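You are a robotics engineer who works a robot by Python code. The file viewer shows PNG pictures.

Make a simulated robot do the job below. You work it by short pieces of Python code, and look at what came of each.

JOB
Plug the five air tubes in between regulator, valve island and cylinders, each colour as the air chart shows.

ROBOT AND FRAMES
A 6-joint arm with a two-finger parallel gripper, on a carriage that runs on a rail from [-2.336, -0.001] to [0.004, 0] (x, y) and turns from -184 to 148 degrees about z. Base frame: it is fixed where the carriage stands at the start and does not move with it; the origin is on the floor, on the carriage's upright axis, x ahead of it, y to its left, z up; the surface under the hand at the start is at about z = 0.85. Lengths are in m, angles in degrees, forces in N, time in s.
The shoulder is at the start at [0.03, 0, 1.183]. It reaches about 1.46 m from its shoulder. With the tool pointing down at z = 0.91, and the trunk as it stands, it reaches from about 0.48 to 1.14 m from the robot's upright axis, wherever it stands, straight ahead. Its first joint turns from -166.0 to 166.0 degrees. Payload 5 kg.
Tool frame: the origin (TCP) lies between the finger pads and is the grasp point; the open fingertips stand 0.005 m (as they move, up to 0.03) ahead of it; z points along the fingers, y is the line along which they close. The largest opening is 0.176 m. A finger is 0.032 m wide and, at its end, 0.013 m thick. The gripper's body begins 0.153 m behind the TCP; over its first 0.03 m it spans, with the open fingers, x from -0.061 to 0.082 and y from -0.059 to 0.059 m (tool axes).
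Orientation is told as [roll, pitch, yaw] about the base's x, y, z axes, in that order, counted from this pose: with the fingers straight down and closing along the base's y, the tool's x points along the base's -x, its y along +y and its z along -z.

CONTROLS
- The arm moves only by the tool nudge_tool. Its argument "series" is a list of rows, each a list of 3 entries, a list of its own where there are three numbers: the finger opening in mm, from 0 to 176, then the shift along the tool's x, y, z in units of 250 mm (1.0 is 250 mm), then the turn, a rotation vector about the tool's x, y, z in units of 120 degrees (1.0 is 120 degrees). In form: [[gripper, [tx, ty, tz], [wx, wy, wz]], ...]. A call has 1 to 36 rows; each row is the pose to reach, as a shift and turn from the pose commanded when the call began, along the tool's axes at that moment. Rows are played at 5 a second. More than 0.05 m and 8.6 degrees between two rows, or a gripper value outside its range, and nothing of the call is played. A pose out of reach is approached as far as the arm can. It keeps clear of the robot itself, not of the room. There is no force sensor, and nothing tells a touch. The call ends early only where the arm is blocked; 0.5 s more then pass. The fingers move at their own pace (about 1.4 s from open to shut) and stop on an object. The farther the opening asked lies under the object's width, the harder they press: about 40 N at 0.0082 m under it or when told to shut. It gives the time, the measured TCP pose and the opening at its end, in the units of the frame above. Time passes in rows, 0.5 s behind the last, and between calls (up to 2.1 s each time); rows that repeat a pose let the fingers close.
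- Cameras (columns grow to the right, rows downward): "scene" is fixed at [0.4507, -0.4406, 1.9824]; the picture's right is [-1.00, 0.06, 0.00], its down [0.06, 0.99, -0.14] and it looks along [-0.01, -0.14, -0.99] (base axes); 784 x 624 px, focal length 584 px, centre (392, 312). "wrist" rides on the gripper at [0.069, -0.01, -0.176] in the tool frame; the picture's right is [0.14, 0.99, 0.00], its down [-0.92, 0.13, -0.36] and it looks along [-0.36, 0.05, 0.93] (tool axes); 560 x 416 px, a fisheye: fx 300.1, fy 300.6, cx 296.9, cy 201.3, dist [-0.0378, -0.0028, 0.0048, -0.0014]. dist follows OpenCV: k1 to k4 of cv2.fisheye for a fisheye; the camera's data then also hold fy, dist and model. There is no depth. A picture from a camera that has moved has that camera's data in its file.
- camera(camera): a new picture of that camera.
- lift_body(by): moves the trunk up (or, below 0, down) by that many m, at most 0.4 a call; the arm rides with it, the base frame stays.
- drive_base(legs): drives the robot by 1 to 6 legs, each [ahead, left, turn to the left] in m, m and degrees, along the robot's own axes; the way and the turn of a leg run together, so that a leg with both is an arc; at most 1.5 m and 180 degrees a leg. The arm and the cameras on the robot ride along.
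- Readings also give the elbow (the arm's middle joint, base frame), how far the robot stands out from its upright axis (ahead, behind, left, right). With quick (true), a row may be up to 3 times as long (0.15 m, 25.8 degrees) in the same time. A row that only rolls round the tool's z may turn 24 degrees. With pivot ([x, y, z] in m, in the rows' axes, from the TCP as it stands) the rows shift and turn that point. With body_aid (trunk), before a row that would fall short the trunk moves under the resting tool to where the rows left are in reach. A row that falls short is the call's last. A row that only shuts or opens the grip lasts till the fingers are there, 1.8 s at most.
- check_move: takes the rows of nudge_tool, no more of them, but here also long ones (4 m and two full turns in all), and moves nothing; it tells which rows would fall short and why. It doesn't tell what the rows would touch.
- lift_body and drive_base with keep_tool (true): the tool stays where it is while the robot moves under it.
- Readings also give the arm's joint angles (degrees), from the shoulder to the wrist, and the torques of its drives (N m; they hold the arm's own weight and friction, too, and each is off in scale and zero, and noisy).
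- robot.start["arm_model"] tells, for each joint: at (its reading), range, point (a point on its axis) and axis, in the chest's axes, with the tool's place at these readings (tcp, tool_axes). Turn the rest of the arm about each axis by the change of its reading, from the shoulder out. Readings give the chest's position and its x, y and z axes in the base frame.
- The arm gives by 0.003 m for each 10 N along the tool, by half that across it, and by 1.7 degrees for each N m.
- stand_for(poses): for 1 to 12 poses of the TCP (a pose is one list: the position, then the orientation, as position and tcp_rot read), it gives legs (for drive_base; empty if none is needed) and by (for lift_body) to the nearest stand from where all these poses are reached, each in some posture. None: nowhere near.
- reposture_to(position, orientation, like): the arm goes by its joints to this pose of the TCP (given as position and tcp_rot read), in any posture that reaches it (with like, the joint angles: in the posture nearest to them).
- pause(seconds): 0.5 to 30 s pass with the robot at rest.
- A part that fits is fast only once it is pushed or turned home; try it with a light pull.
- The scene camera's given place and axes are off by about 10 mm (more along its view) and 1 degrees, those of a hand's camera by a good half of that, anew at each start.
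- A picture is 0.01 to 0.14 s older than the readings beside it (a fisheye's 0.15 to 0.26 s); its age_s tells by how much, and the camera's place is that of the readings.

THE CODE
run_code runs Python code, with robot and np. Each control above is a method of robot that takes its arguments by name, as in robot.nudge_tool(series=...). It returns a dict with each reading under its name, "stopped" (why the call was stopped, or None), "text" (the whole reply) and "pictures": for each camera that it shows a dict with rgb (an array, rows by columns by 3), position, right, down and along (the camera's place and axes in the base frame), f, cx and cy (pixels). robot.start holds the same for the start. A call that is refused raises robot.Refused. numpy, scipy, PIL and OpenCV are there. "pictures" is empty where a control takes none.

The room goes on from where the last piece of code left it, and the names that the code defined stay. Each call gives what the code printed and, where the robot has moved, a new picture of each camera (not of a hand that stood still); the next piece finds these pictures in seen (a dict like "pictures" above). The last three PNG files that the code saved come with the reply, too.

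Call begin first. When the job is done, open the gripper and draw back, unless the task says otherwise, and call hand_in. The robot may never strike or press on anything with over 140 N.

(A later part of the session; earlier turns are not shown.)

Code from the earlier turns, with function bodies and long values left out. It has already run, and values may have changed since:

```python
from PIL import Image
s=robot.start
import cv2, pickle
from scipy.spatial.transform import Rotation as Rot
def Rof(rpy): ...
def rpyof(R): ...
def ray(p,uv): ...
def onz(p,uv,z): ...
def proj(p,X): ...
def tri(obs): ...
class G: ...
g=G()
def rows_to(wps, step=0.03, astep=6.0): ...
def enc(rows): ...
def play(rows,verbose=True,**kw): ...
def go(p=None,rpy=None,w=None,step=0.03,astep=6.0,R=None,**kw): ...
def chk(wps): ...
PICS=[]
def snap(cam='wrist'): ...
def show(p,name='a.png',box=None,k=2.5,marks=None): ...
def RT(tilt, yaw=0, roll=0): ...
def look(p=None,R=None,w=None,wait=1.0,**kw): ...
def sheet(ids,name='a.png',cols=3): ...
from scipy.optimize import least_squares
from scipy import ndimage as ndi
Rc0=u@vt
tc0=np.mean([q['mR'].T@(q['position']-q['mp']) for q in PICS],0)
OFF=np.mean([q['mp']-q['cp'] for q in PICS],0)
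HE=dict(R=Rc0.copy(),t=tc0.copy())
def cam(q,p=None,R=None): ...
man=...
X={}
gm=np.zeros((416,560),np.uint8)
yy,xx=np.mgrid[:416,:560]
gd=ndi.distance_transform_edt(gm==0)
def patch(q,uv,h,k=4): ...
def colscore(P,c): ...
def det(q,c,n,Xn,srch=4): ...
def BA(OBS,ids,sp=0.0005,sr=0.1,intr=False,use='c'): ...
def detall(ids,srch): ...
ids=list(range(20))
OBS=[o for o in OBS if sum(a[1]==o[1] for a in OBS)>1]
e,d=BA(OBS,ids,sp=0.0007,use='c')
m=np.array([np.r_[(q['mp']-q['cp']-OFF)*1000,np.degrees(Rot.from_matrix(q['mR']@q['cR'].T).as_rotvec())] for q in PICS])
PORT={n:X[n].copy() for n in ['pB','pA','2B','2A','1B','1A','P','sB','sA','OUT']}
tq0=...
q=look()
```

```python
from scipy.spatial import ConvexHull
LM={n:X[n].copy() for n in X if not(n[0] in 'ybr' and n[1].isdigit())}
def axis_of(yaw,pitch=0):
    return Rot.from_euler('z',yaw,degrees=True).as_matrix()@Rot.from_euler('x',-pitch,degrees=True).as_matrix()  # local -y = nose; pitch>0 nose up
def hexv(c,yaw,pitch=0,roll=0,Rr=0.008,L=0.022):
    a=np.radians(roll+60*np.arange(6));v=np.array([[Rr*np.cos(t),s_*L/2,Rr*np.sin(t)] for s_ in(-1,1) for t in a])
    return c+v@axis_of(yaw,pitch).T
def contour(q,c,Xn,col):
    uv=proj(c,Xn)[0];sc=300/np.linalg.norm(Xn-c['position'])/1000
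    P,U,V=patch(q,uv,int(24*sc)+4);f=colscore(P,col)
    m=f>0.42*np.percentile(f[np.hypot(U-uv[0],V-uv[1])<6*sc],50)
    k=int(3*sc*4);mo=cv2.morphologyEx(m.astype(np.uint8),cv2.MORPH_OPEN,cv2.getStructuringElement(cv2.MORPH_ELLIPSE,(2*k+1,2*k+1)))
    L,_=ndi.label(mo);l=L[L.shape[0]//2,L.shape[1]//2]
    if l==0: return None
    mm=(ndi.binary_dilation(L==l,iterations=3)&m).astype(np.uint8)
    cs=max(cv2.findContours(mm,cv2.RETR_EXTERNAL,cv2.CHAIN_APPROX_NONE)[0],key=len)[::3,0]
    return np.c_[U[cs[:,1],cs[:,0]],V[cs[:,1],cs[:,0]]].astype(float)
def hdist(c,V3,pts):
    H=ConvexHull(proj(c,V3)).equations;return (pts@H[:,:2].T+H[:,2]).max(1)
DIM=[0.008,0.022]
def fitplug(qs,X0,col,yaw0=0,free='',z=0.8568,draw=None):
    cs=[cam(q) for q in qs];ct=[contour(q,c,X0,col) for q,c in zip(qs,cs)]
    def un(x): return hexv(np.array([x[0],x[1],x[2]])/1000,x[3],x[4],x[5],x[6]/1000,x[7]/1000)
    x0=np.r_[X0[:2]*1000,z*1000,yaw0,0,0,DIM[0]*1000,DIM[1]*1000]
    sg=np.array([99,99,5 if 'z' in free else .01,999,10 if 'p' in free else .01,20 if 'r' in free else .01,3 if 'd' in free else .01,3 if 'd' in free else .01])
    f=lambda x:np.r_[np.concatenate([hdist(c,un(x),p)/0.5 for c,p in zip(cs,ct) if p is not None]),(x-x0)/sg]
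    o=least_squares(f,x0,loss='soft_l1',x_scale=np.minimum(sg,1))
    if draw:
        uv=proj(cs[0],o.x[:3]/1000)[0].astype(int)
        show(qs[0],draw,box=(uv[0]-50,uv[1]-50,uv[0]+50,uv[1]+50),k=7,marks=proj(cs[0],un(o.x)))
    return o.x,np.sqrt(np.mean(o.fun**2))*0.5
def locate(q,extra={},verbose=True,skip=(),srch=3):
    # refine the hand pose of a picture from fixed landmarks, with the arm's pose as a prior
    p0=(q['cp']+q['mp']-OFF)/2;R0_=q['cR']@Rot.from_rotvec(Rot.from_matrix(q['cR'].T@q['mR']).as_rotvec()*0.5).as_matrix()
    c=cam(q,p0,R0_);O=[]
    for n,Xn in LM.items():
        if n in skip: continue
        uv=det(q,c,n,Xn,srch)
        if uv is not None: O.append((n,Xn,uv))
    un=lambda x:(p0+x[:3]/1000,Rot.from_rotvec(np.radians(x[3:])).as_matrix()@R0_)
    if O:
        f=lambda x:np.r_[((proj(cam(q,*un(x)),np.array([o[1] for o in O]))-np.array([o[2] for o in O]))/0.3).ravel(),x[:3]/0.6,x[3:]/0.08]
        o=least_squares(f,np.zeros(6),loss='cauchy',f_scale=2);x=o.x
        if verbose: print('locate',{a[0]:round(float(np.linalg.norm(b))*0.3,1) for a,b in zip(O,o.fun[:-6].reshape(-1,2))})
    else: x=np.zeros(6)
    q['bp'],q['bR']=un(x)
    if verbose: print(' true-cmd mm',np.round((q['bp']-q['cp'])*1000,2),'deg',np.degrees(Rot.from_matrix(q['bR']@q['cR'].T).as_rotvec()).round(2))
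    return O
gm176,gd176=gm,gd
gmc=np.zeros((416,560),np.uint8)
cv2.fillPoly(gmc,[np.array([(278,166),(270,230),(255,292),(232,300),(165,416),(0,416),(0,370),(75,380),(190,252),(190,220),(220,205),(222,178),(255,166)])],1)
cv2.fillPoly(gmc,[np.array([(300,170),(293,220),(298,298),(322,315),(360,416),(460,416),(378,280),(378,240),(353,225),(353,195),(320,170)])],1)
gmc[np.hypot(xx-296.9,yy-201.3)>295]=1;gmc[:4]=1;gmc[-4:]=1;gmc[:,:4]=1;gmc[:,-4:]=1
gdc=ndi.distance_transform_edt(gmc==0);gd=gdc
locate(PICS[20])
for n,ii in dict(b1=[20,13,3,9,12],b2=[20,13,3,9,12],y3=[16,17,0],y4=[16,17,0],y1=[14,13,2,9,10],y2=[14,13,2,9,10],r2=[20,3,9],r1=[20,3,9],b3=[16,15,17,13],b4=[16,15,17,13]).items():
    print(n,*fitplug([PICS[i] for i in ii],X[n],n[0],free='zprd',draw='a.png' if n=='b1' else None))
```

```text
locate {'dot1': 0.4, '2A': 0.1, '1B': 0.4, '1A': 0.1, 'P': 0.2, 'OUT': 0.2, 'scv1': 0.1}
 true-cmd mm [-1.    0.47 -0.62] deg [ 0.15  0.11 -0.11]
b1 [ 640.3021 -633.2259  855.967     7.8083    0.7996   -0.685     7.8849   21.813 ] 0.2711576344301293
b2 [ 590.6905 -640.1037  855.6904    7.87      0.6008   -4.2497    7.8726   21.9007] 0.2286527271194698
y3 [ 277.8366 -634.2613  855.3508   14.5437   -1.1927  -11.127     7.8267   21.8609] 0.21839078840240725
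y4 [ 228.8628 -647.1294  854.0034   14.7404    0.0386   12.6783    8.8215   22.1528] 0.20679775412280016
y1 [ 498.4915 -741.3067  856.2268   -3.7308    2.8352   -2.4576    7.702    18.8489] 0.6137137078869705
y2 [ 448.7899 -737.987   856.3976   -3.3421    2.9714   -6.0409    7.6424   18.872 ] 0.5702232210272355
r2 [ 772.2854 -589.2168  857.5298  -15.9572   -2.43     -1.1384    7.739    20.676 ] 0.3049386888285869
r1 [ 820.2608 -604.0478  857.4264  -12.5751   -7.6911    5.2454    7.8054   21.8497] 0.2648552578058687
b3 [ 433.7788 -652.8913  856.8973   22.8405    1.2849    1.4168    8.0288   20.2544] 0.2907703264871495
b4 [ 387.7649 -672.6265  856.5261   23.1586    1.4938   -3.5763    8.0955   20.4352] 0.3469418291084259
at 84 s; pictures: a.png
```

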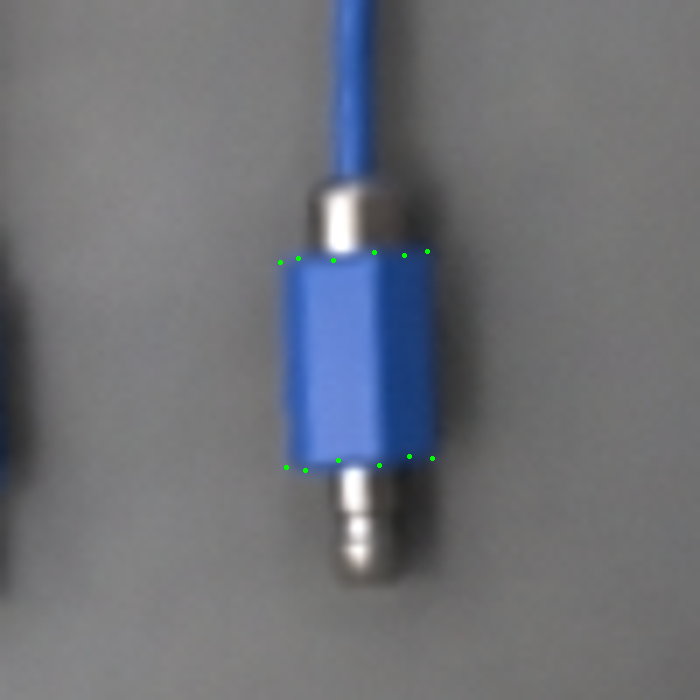

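```python
PL={'b1':(0.6403,-0.6332,7.8),'b2':(0.5907,-0.6401,7.9),'y3':(0.2778,-0.6343,14.5),'y4':(0.2295,-0.647,14.7),'y1':(0.4985,-0.7413,-3.7),'y2':(0.4488,-0.738,-3.3),'r2':(0.7723,-0.5892,-16),'r1':(0.8203,-0.604,-14),'b3':(0.4338,-0.6529,22.8),'b4':(0.3878,-0.6726,23.1)}
BACK=0.008;ZG=0.8785
def gpose(n,z):
    x,y,yaw=PL[n];R=RT(0,yaw);return np.array([x,y,z])+R[:,0]*BACK,R
def hover(n,w=36,zt=0.96,z=0.905):
    p,R=gpose(n,z)
    if np.linalg.norm(p[:2]-g.p[:2])>0.01: play(rows_to([([g.p[0],g.p[1],max(zt,g.p[2])],g.R,g.w),([p[0],p[1],zt],R,w)]),verbose=False)
    q=look(p,R,w,step=0.02);locate(q,verbose=False)
    x,r=fitplug([q],np.array([*PL[n][:2],0.8568]),n[0],PL[n][2],draw='b.png')
    print(n,'was',PL[n],'fit',x[:4],r);show(q,'a.png')
    return q,x
q,x=hover('y2')
```

```text
21 cmd [ 0.4493 -0.73    0.905 ] err [1.  0.7 0.5] [-0.01 -0.1   0.2 ] w 0.037 J [60.0, 48.3, 0.0, 93.6, 0.0, 38.0, 33.2] ch 1.1821
y2 was (0.4488, -0.738, -3.3) fit [ 448.7078 -736.9838  856.7992   -3.6805] 1.0321017420477705
at 89 s; pictures: scene, wrist, b.png, a.png
```

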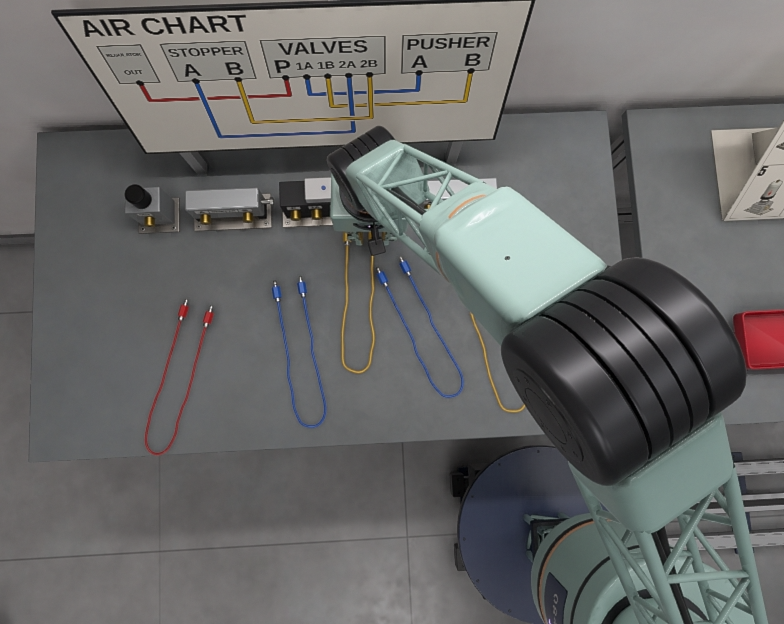

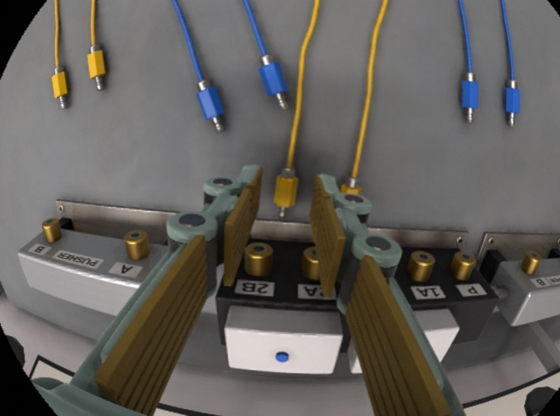

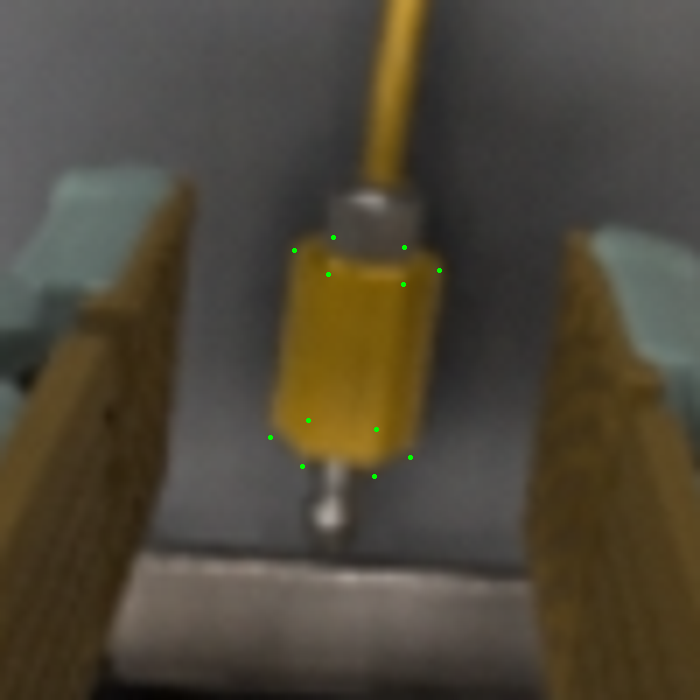

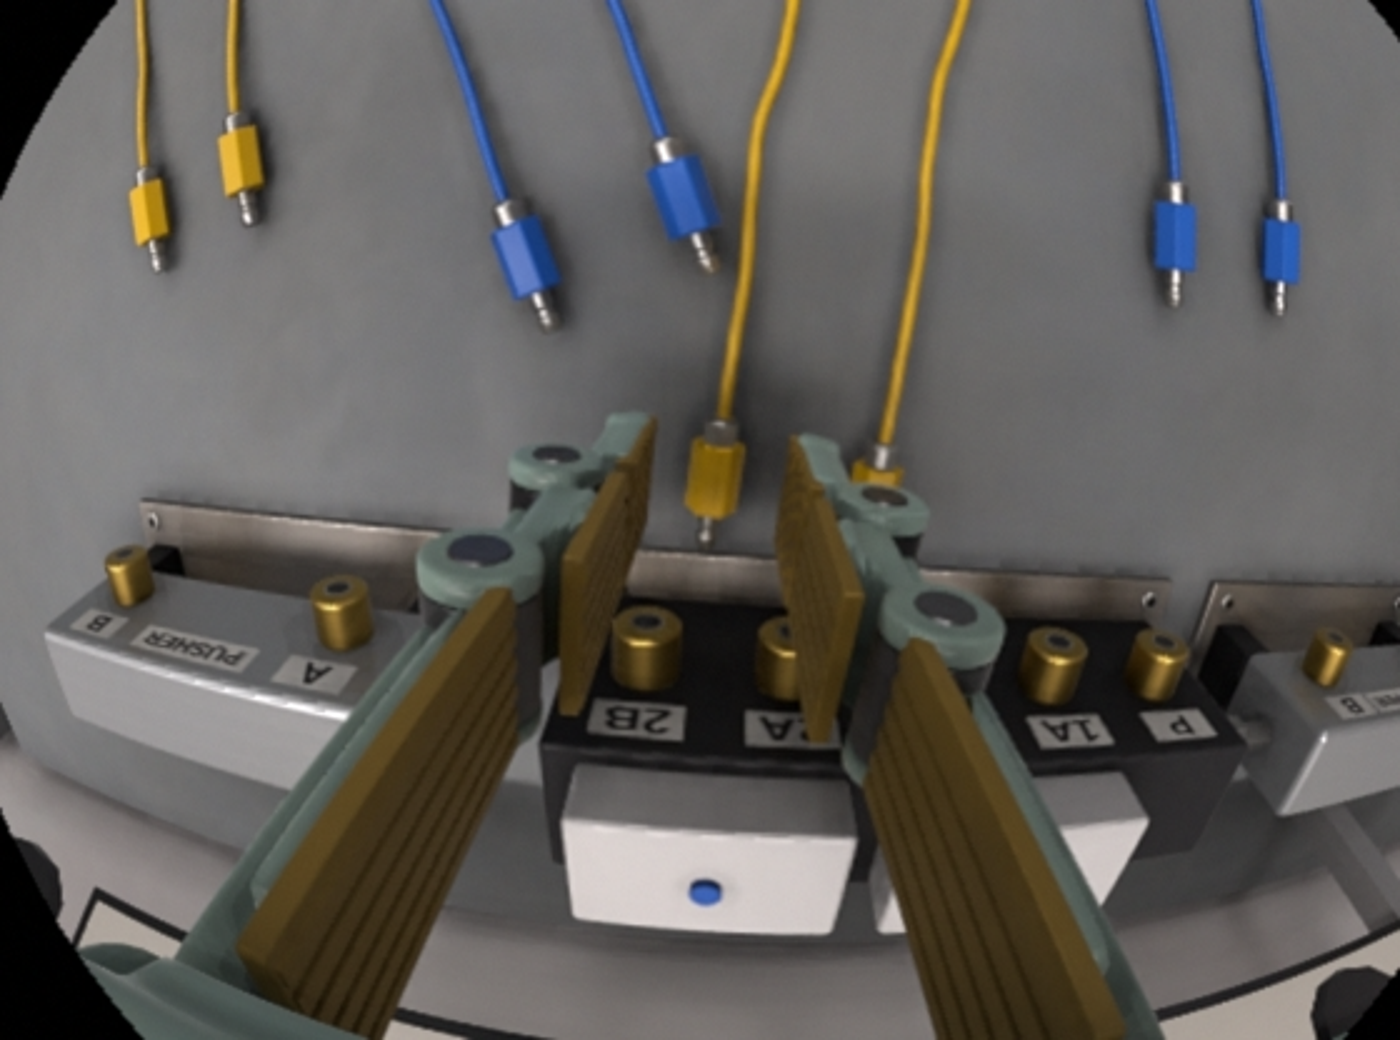

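```python
def crops(qs,name='a.png',box=(245,160,335,270),k=6,marks=None):
    ims=[np.array(show(q,None,box,k,None if marks is None else marks[i])) for i,q in enumerate(qs)];Image.fromarray(np.hstack(ims)).save(name)
PL['y2']=(0.4488,-0.7375,-3.5)
p,R=gpose('y2',ZG)
q0=look(p,R,w=32,step=0.008);locate(q0)
q1=look(w=0);locate(q1)
print(g.last['joint torques'])
q2=look(g.p+[0,0.004,0.02],step=0.005);locate(q2)
crops([q0,q1,q2])
```

```text
22 cmd [ 0.4493 -0.7295  0.8785] err [ 1.1 -0.4  1.2] [-0.01 -0.1   0.4 ] w 0.0325 J [60.0, 50.0, 0.0, 93.8, -0.1, 36.0, 33.2] ch 1.1821
locate {'dot2': 0.3, '1A': 0.3, 'P': 0.3, 'pA': 0.1, 'scv2': 0.3}
 true-cmd mm [ 0.43 -0.07 -0.88] deg [-0.01  0.08  0.24]
23 cmd [ 0.4493 -0.7295  0.8785] err [ 1.1 -0.4  1.1] [-0.11 -0.09 -0.2 ] w 0.0159 J [60.0, 50.1, 0.0, 93.8, -0.1, 36.0, 33.7] ch 1.1821
locate {'dot2': 0.5, '1A': 0.3, 'P': 0.3, 'pA': 0.2, 'scv2': 0.4}
 true-cmd mm [ 0.23 -0.25 -1.11] deg [-0.06  0.02 -0.15]
[-2.73, -65.85, 2.02, -14.18, 0.43, -0.06, 0.25]
24 cmd [ 0.4493 -0.7255  0.8985] err [0.7 0.2 1.4] [-0.21 -0.09 -0.2 ] w 0.0159 J [59.9, 48.5, 0.0, 94.2, -0.1, 37.1, 33.8] ch 1.1821
locate {'dot2': 0.5, '1A': 0.2, 'P': 0.3, 'pA': 0.2, 'scv2': 0.3}
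 true-cmd mm [-0.19 -0.5  -0.66] deg [-0.11  0.03 -0.15]
at 95 s; pictures: scene, wrist, a.png
```

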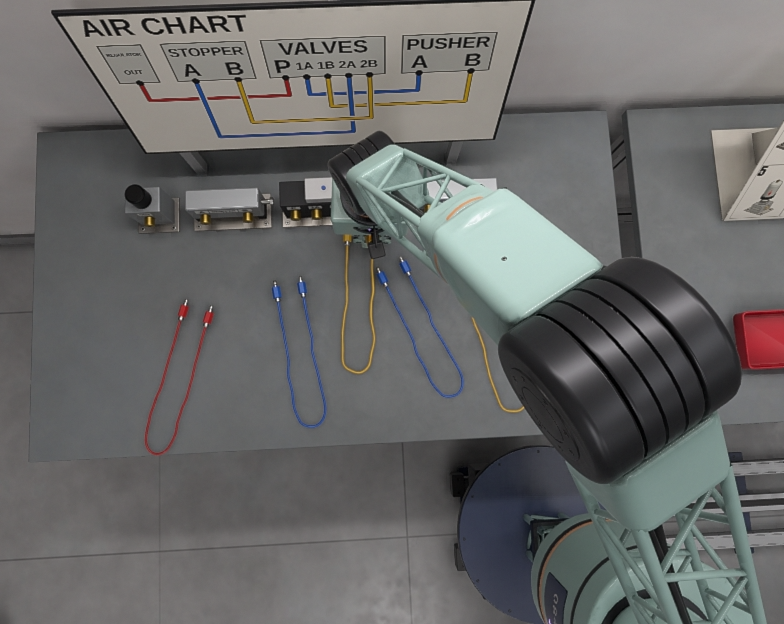

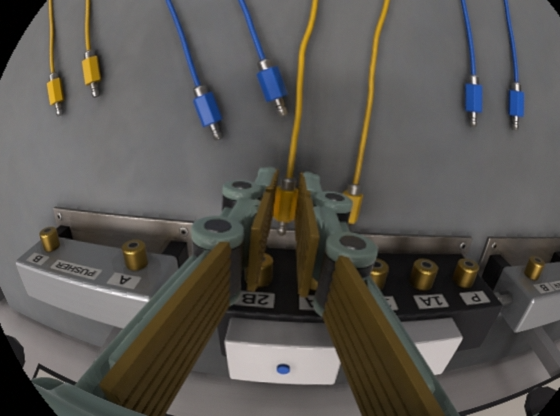

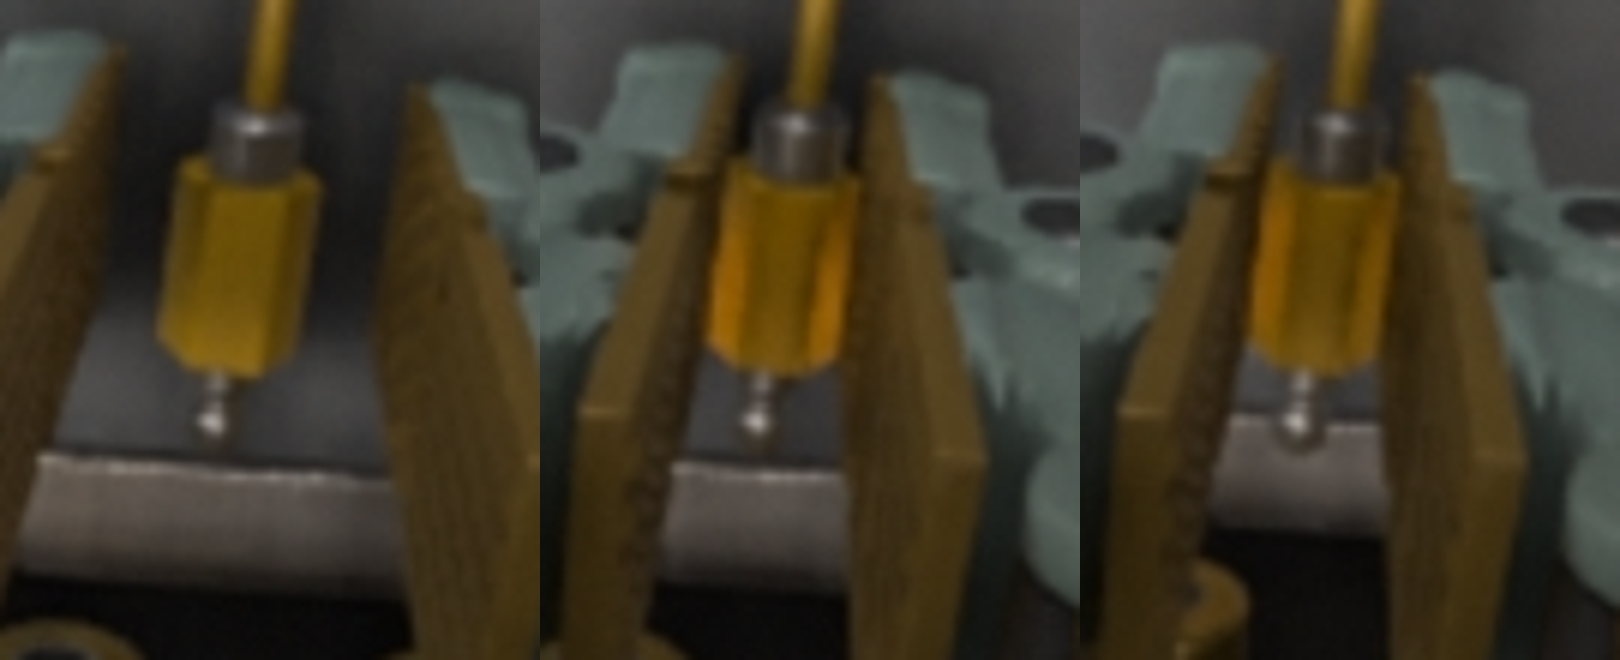

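```python
def toolcam(q): return cam(q,np.zeros(3),np.eye(3))
def toolpt(q,uv,zt):
    c=toolcam(q);d=ray(c,uv);return c['position']+d*(zt-c['position'][2])/d[2]
ZT=q1['bp'][2]-0.8568;print('ZT',ZT)
print('nose ball',toolpt(q2,(281.2,230.3),ZT),'collar',toolpt(q2,(288.3,183),ZT))
print('expected centre',q1['bR'].T@(np.array([*PL['y2'][:2],0.8568])-q1['bp']))
H=dict(c=np.array([-0.008,0.0,ZT]))  # sleeve centre in the tool frame
def ipose(port,gap,R=None,d=(0,0,0)):
    # gap: sleeve front face to socket face
    R=RT(0,0.2) if R is None else R
    return PORT[port]+np.array([0,gap+0.011,0])+np.array(d)-R@H['c'],R
p,R=ipose('2B',0.020)
go([g.p[0],p[1],g.p[2]],step=0.01)
q=look(p,R,step=0.008);locate(q)
def report(q,port):
    c=q['bp']+q['bR']@H['c'];n=q['bp']+q['bR']@(H['c']+[-0.022,0,0]);print('nose-port mm',np.round((n-PORT[port])*1000,2),'gap',round((c-PORT[port])[1]*1000-11,2));return n-PORT[port]
report(q,'2B')
crops([q,q],k=8,box=(240,180,330,290),marks=[[],np.vstack([proj(cam(q),[PORT['2B']+[0,t,0] for t in(0,.009,.02)]),proj(toolcam(q),hexv(np.zeros(3),90)+H['c'])])])
```

```text
ZT 0.02058980907428376
nose ball [-0.0271  0.      0.0206] collar [0.0085 0.0005 0.0206]
expected centre [-0.0077 -0.0002  0.0206]
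t 95.6 cmd [ 0.4493 -0.7255  0.8985] err mm [0.7 0.2 1.4] ang [-0.21 -0.09 -0.2 ] w 0.0159 tq [-2.99, -64.85, 1.48, -14.38, 0.35, -0.03, 0.24]
25 cmd [ 0.4336 -0.7255  0.9201] err [0.4 0.6 1. ] [ 0.1  0.2 -0.1] w 0.0159 J [60.8, 46.8, 0.0, 94.8, -0.2, 38.6, 29.3] ch 1.1821
locate {'dot2': 0.2, '2B': 0.3, '1A': 0.6, 'pA': 0.1, 'scv2': 0.3}
 true-cmd mm [-0.1  -0.13 -1.42] deg [ 0.05  0.2  -0.09]
nose-port mm [-0.14  8.89 -1.45] gap 19.89
at 98 s; pictures: scene, wrist, a.png
```

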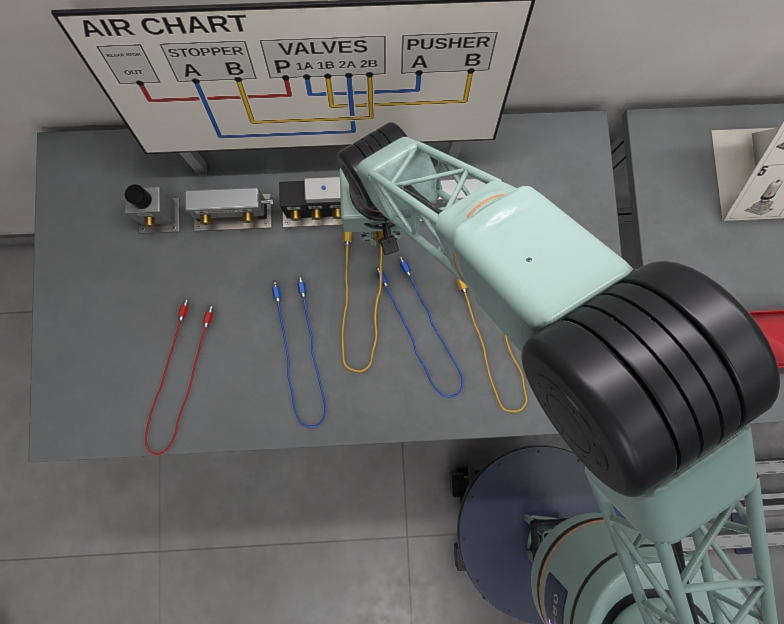

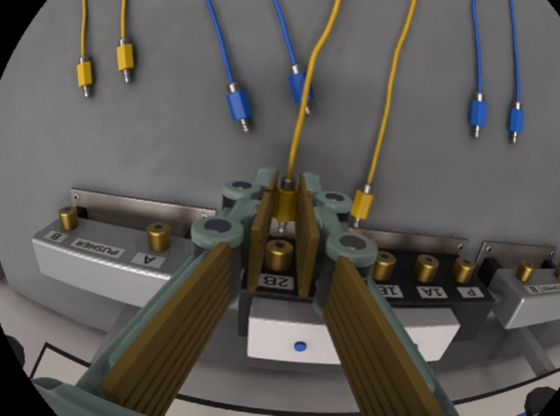

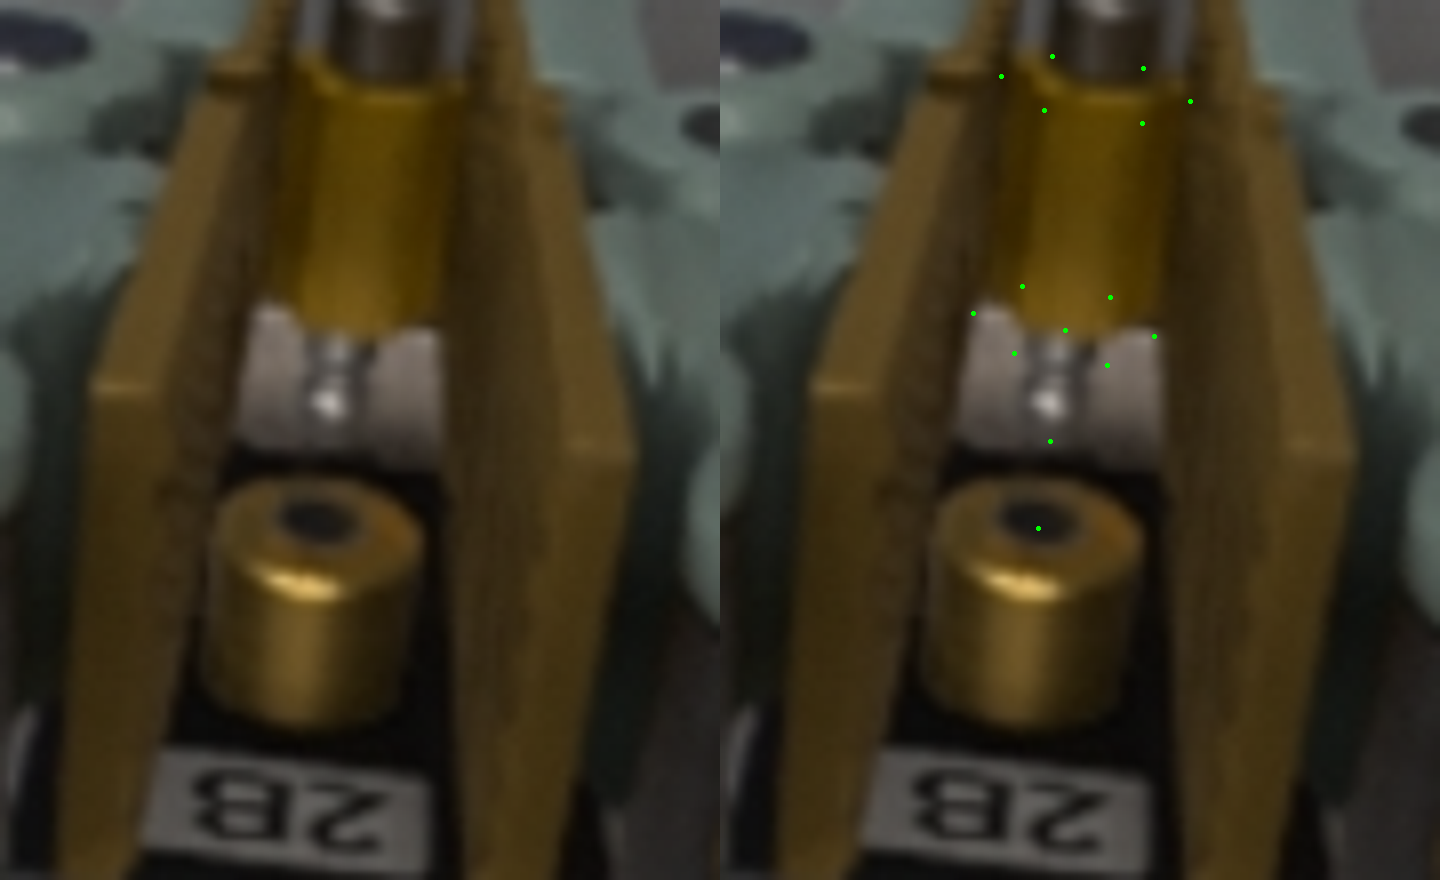

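```python
AM=s['arm_model']
def jac(r):
    qd=np.radians(np.array(r['joint angles'])-AM['at']);Rm=np.eye(3);t=np.zeros(3);A=[];P=[]
    for a,pt,d in zip(AM['axis'],AM['point'],qd):
        a=Rm@np.array(a);pt=Rm@np.array(pt)+t;A.append(a);P.append(pt)
        Q=Rot.from_rotvec(a*d).as_matrix();Rm=Q@Rm;t=Q@(t-pt)+pt
    tip=Rm@(np.array(AM['tcp'])+np.array(AM['tool_axes'][2])*0.021)+t
    return np.array([np.cross(a,tip-pt) for a,pt in zip(A,P)])
WJ=1/np.array([.35,.6,1e9,.35,.08,.1,1e9])
def force(r,t0): return np.linalg.lstsq(jac(r)*WJ[:,None],-(np.array(r['joint torques'])-t0)*WJ,rcond=None)[0]
def tare(n=3): return np.mean([robot.pause(seconds=0.5)['joint torques'] for i in range(n)],0)
H['c'][0]=-0.0065
dd=np.array([0.0001,0,0.0013])
p,R=ipose('2B',0.015,d=dd);q=look(p,R,step=0.003);locate(q,skip=['2B']);report(q,'2B');T0=tare()
QS=[q]
for gap in np.arange(0.0135,0.0059,-0.0015):
    p,R=ipose('2B',gap,d=dd);go(p,R=R,verbose=False);r=robot.pause(seconds=0.5);g.last=r;F=force(r,T0)
    q=snap();locate(q,skip=['2B'],verbose=False);QS.append(q)
    print('gap %.1f'%(gap*1000),'F',F.round(1),'err',np.round((q['mp']-OFF-g.p)*1000,1),end=' ');report(q,'2B')
    if np.linalg.norm(F)>12: break
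crops(QS,k=5,box=(255,185,310,275))
```

```text
26 cmd [ 0.4337 -0.732   0.9214] err [0.9 0.7 0.8] [ 0.1  0.2 -0.1] w 0.0159 J [61.1, 47.1, 0.0, 93.9, -0.2, 39.3, 29.1] ch 1.1821
locate {'dot2': 0.1, 'pA': 0.1, 'scv2': 0.6}
 true-cmd mm [-0.14 -0.37 -0.65] deg [ 0.04  0.14 -0.09]
nose-port mm [-0.06  3.65  0.63] gap 14.65
gap 13.5 F [0.1 0.2 0.6] err [-0.8  0.2 -0.1] nose-port mm [-0.14  2.32  0.75] gap 13.32
gap 12.0 F [0.1 0.2 0.6] err [-1.4 -0.7  0.4] nose-port mm [-0.24  0.75  0.66] gap 11.75
gap 10.5 F [ 1.2  1.8 -0.3] err [ 0.   0.5 -0.4] nose-port mm [-0.05 -0.56  0.61] gap 10.44
gap 9.0 F [1.  3.6 0.3] err [-0.7  0.6 -0.9] nose-port mm [-0.01 -1.79  0.32] gap 9.21
gap 7.5 F [-1.1  4.3 -2. ] err [ 0.4  0.9 -0.8] nose-port mm [ 0.15 -2.77  0.1 ] gap 8.23
gap 6.0 F [-0.9  4.1 -2.6] err [0.3 1.  1.2] nose-port mm [ 0.07 -4.33  0.3 ] gap 6.67
at 107 s; pictures: scene, wrist, a.png
```

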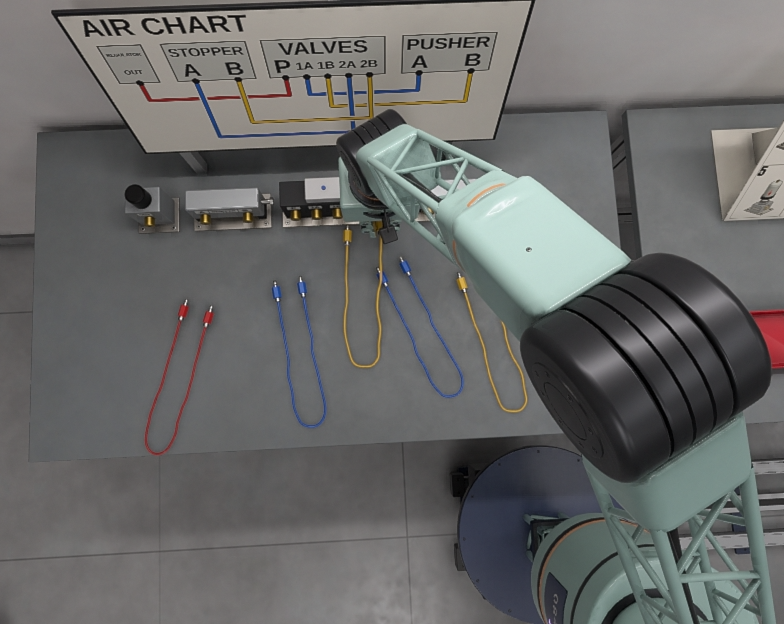

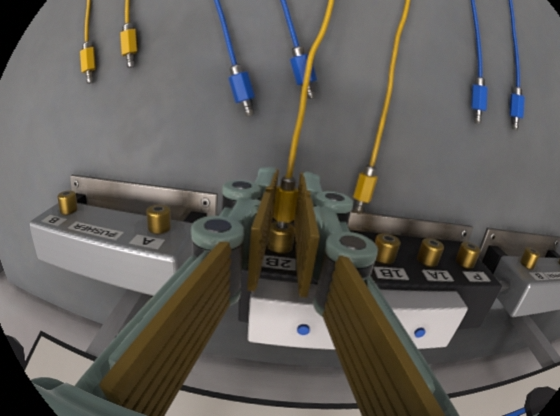

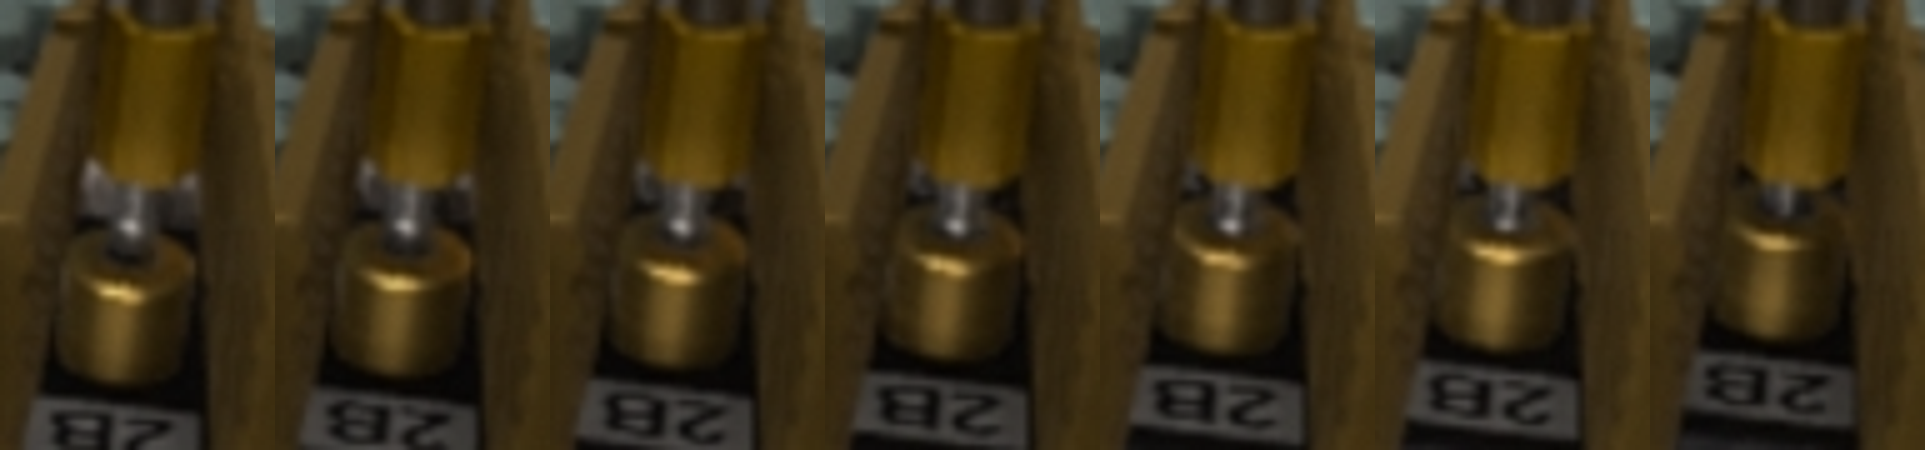

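```python
def push(port,gaps,Fmax=22,R=None,quiet=False):
    QS=[]
    for gap in gaps:
        p,Rr=ipose(port,gap/1000,R=R,d=dd);go(p,R=Rr,verbose=False,step=0.002);r=robot.pause(seconds=0.5);g.last=r;F=force(r,T0)
        q=snap();locate(q,skip=[port],verbose=False);QS.append(q)
        print('cmd %.1f'%(gap),'F',F.round(1),'w',r['width'],'err',np.round((q['mp']-OFF-g.p)*1000,1),end=' ');report(q,port)
        if np.linalg.norm(F)>Fmax: break
    return QS
QS=push('2B',[5,4,3,2,1,0,-1,-2,-3,-4],Fmax=22)
crops(QS[-7:],k=5,box=(255,170,310,260))
```

```text
cmd 5.0 F [ 0.6  3.2 -3.2] w 0.0159 err [0.2 2.  1.2] nose-port mm [ 0.11 -4.55  0.18] gap 6.45
cmd 4.0 F [ 1.   6.1 -3. ] w 0.0159 err [-0.3  1.6  0.1] nose-port mm [ 0.09 -5.38  0.18] gap 5.61
cmd 3.0 F [-1.8  7.9 -2.8] w 0.0159 err [ 1.2  2.2 -1.1] nose-port mm [ 0.21 -6.2   0.01] gap 4.8
cmd 2.0 F [ 0.2  9.1 -0.2] w 0.0159 err [ 1.1  3.  -1.2] nose-port mm [ 0.2  -6.46  0.03] gap 4.54
cmd 1.0 F [-1.6 11.3  0. ] w 0.0159 err [ 0.4  3.3 -0.2] nose-port mm [ 0.24 -7.33 -0.13] gap 3.67
cmd 0.0 F [-1.  12.9  0.3] w 0.0159 err [ 0.3  4.  -0.2] nose-port mm [ 0.3  -7.82 -0.29] gap 3.18
cmd -1.0 F [ 0.9  9.4 -1. ] w 0.0159 err [0.4 2.5 0.2] nose-port mm [ 0.17 -9.79  0.02] gap 1.21
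cmd -2.0 F [1.6 9.8 0.1] w 0.0159 err [ 0.   2.2 -0.3] nose-port mm [  0.11 -10.53   0.11] gap 0.47
cmd -3.0 F [ 1.6  9.7 -0.3] w 0.0159 err [ 0.   3.1 -0.3] nose-port mm [  0.14 -10.92   0.07] gap 0.08
cmd -4.0 F [-1.  13.1  0.1] w 0.0159 err [ 0.1  5.  -0.4] nose-port mm [  0.21 -11.61  -0.15] gap -0.61
at 116 s; pictures: scene, wrist, a.png
```

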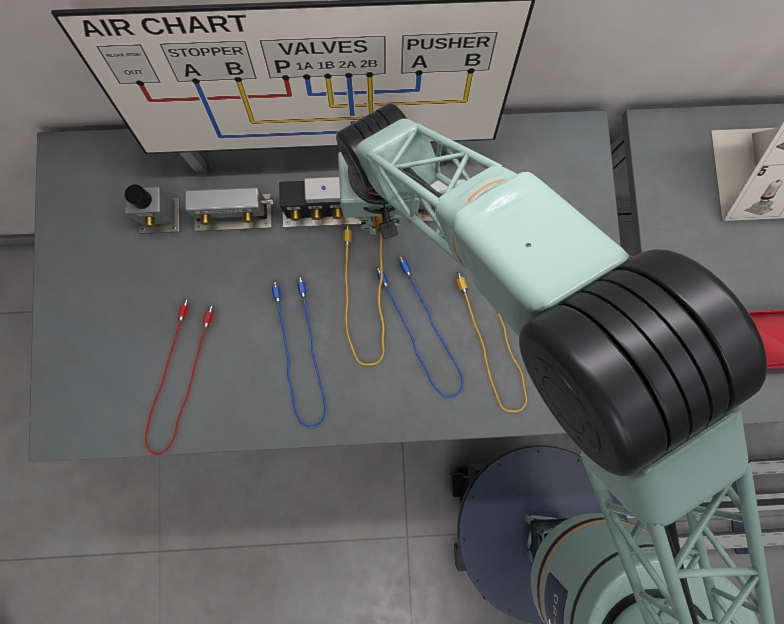

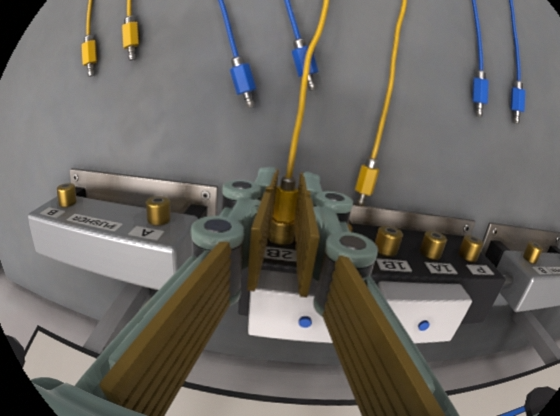

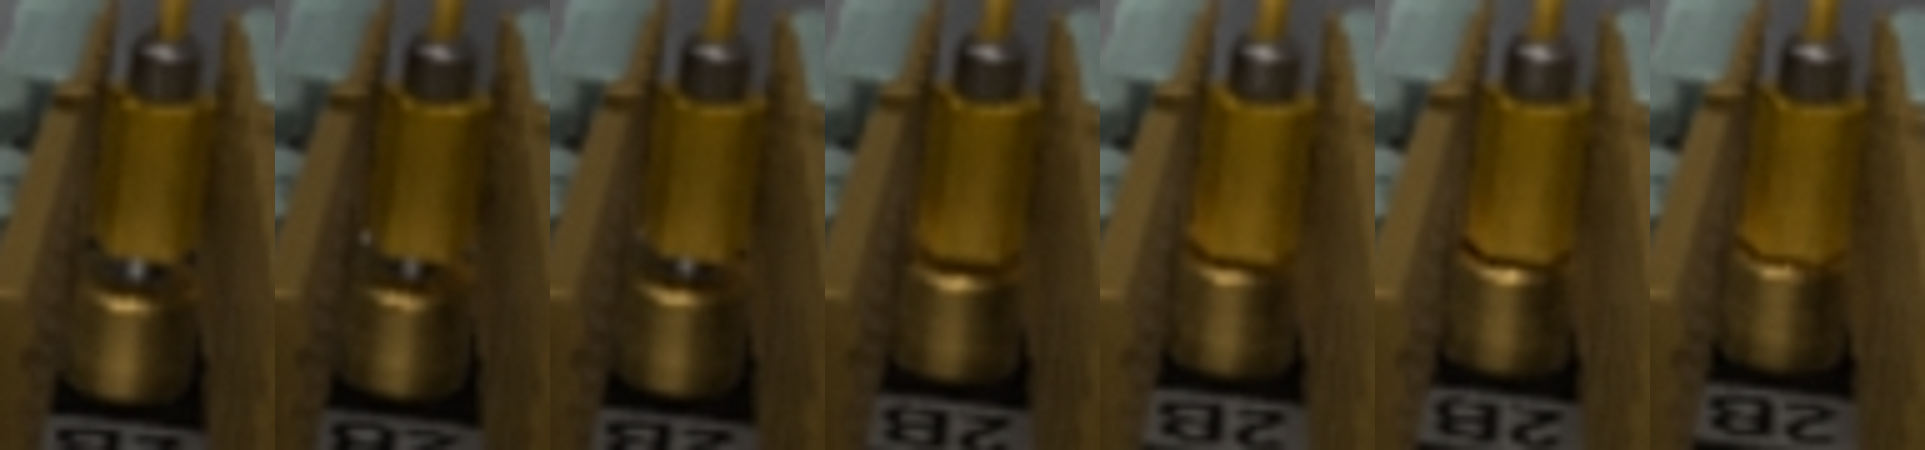

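```python
QS=push('2B',[-5,-6,-7,-8,-9],Fmax=21)
print('pull')
QS2=push('2B',[-4,-1,0,1,2,3],Fmax=99)
crops(QS[-3:]+QS2[-4:],k=5,box=(255,170,310,260))
```

```text
cmd -5.0 F [-1.2 14.1 -1.8] w 0.0159 err [ 0.1  5.9 -0.3] nose-port mm [  0.2  -11.56  -0.1 ] gap -0.56
cmd -6.0 F [-0.3 17.2 -1.6] w 0.0159 err [ 0.1  6.9 -0.3] nose-port mm [ -0.43 -10.83   0.22] gap 0.17
cmd -7.0 F [-0.3 20.1  1. ] w 0.0159 err [ 0.1  7.8 -0.3] nose-port mm [  0.14 -13.92   0.92] gap -2.92
cmd -8.0 F [-1.  22.6  1.3] w 0.0159 err [ 0.   8.8 -0.3] nose-port mm [  0.12 -14.42   0.92] gap -3.42
pull
cmd -4.0 F [ 0.8 12.6 -0.4] w 0.0159 err [-0.1  5.  -0.5] nose-port mm [  0.12 -11.42   0.11] gap -0.42
cmd -1.0 F [ 0.5  4.  -1.8] w 0.0159 err [-0.1  2.1 -0.6] nose-port mm [  0.07 -11.15   0.34] gap -0.15
cmd 0.0 F [-0.1  0.6 -0.4] w 0.0159 err [-0.1  1.2 -0.6] nose-port mm [  0.01 -11.16   0.4 ] gap -0.16
cmd 1.0 F [-0.3  0.2 -1. ] w 0.0159 err [-0.1  0.2 -0.6] nose-port mm [  0.03 -11.07   0.41] gap -0.07
cmd 2.0 F [-0.  -2.6 -1.3] w 0.0159 err [-0.1 -0.8 -0.7] nose-port mm [  0.02 -10.89   0.52] gap 0.11
cmd 3.0 F [-1.  -7.7 -0.8] w 0.0159 err [-0.1 -1.6 -0.8] nose-port mm [-0.22 -9.95  1.28] gap 1.05
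at 126 s; pictures: scene, wrist, a.png
```

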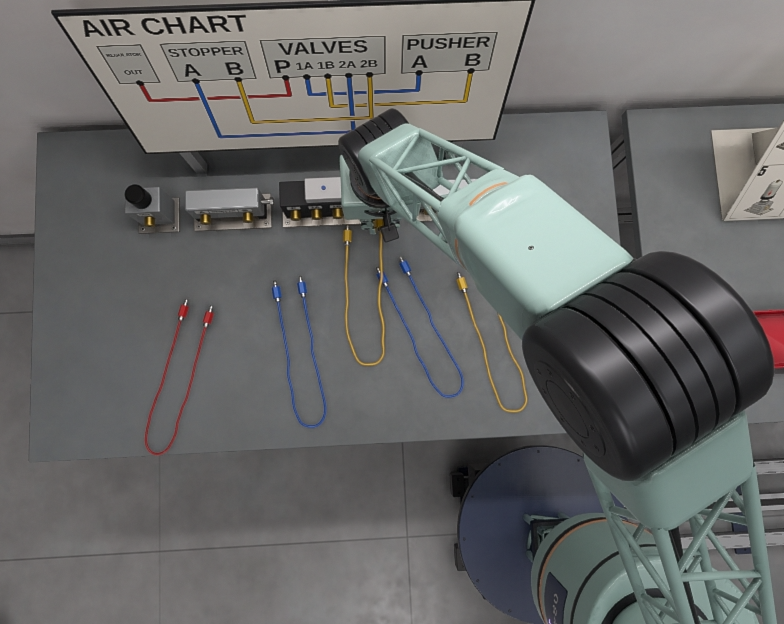

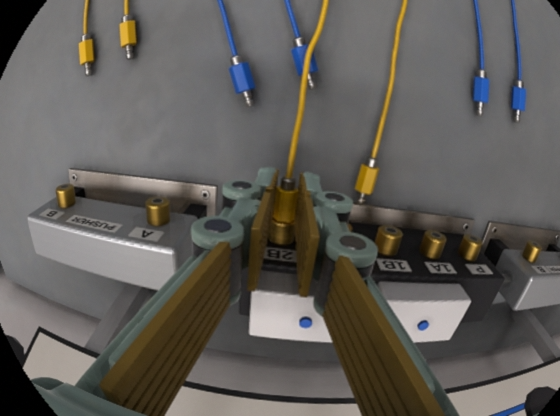

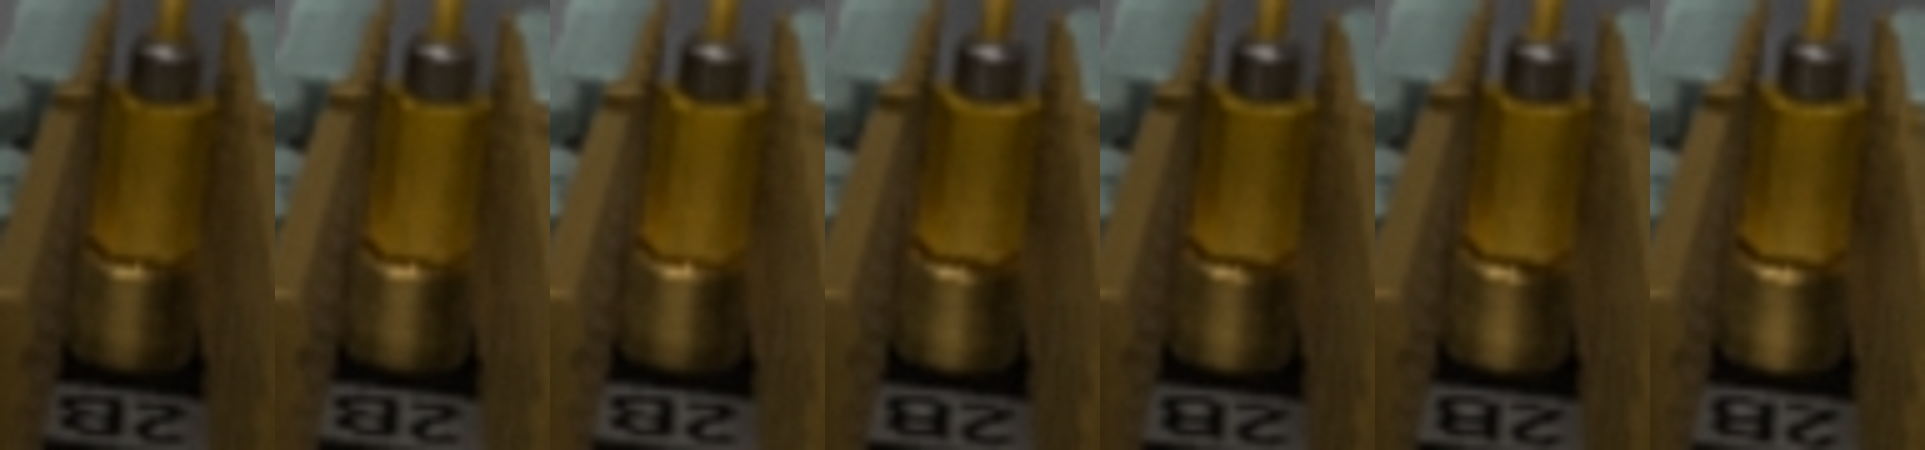

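```python
def release(port,gap=0.5,R=None,w=30):
    p,Rr=ipose(port,gap/1000,R=R,d=dd);go(p,R=Rr,verbose=False,step=0.002)
    go(w=w,verbose=False);robot.pause(seconds=0.5)
    q=look(g.p-g.R[:,2]*0.03,step=0.008,wait=0.5)
    go([g.p[0],g.p[1]+0.01,0.99],step=0.02,verbose=False)
    return q
qr=release('2B');show(qr,'c.png',box=(200,140,380,300),k=5)
for roll in (0,-10,-15,-20,-25,-30):
    print(roll,chk([(*ipose('OUT',-0.012,R=RT(0,0.2,roll)),30)]))
q,x=hover('r1',zt=0.99)
```

```text
53 cmd [ 0.4337 -0.7465  0.9514] err [1.1 0.5 0.1] [ 0.  -0.  -0.2] w 0.0304 J [61.5, 45.9, 0.0, 91.7, 0.0, 42.4, 28.5] ch 1.1836
0 would fall short: row 1 (row 1: the arm is stretched; short by 0.01 m and 0.0 degrees; no clear posture reaches the last pose from here; it does with the tool turned by [0.0, -30.0, 0.0] degrees about the base axes; with body_aid the robot looks for a place from which the rows are in reach)
-10 every row is in reach
-15 every row is in reach
-20 every row is in reach
-25 every row is in reach
-30 every row is in reach
54 cmd [ 0.8222 -0.5962  0.905 ] err [2.3 0.9 1.8] [0.05 0.19 0.2 ] w 0.0365 J [36.9, 59.6, 0.0, 65.5, 0.0, 55.1, 66.9] ch 1.1836
r1 was (0.8203, -0.604, -14) fit [ 820.4874 -606.2411  856.7992  -17.8475] 1.1232391399648285
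at 136 s; pictures: scene, wrist, c.png, b.png, a.png
```

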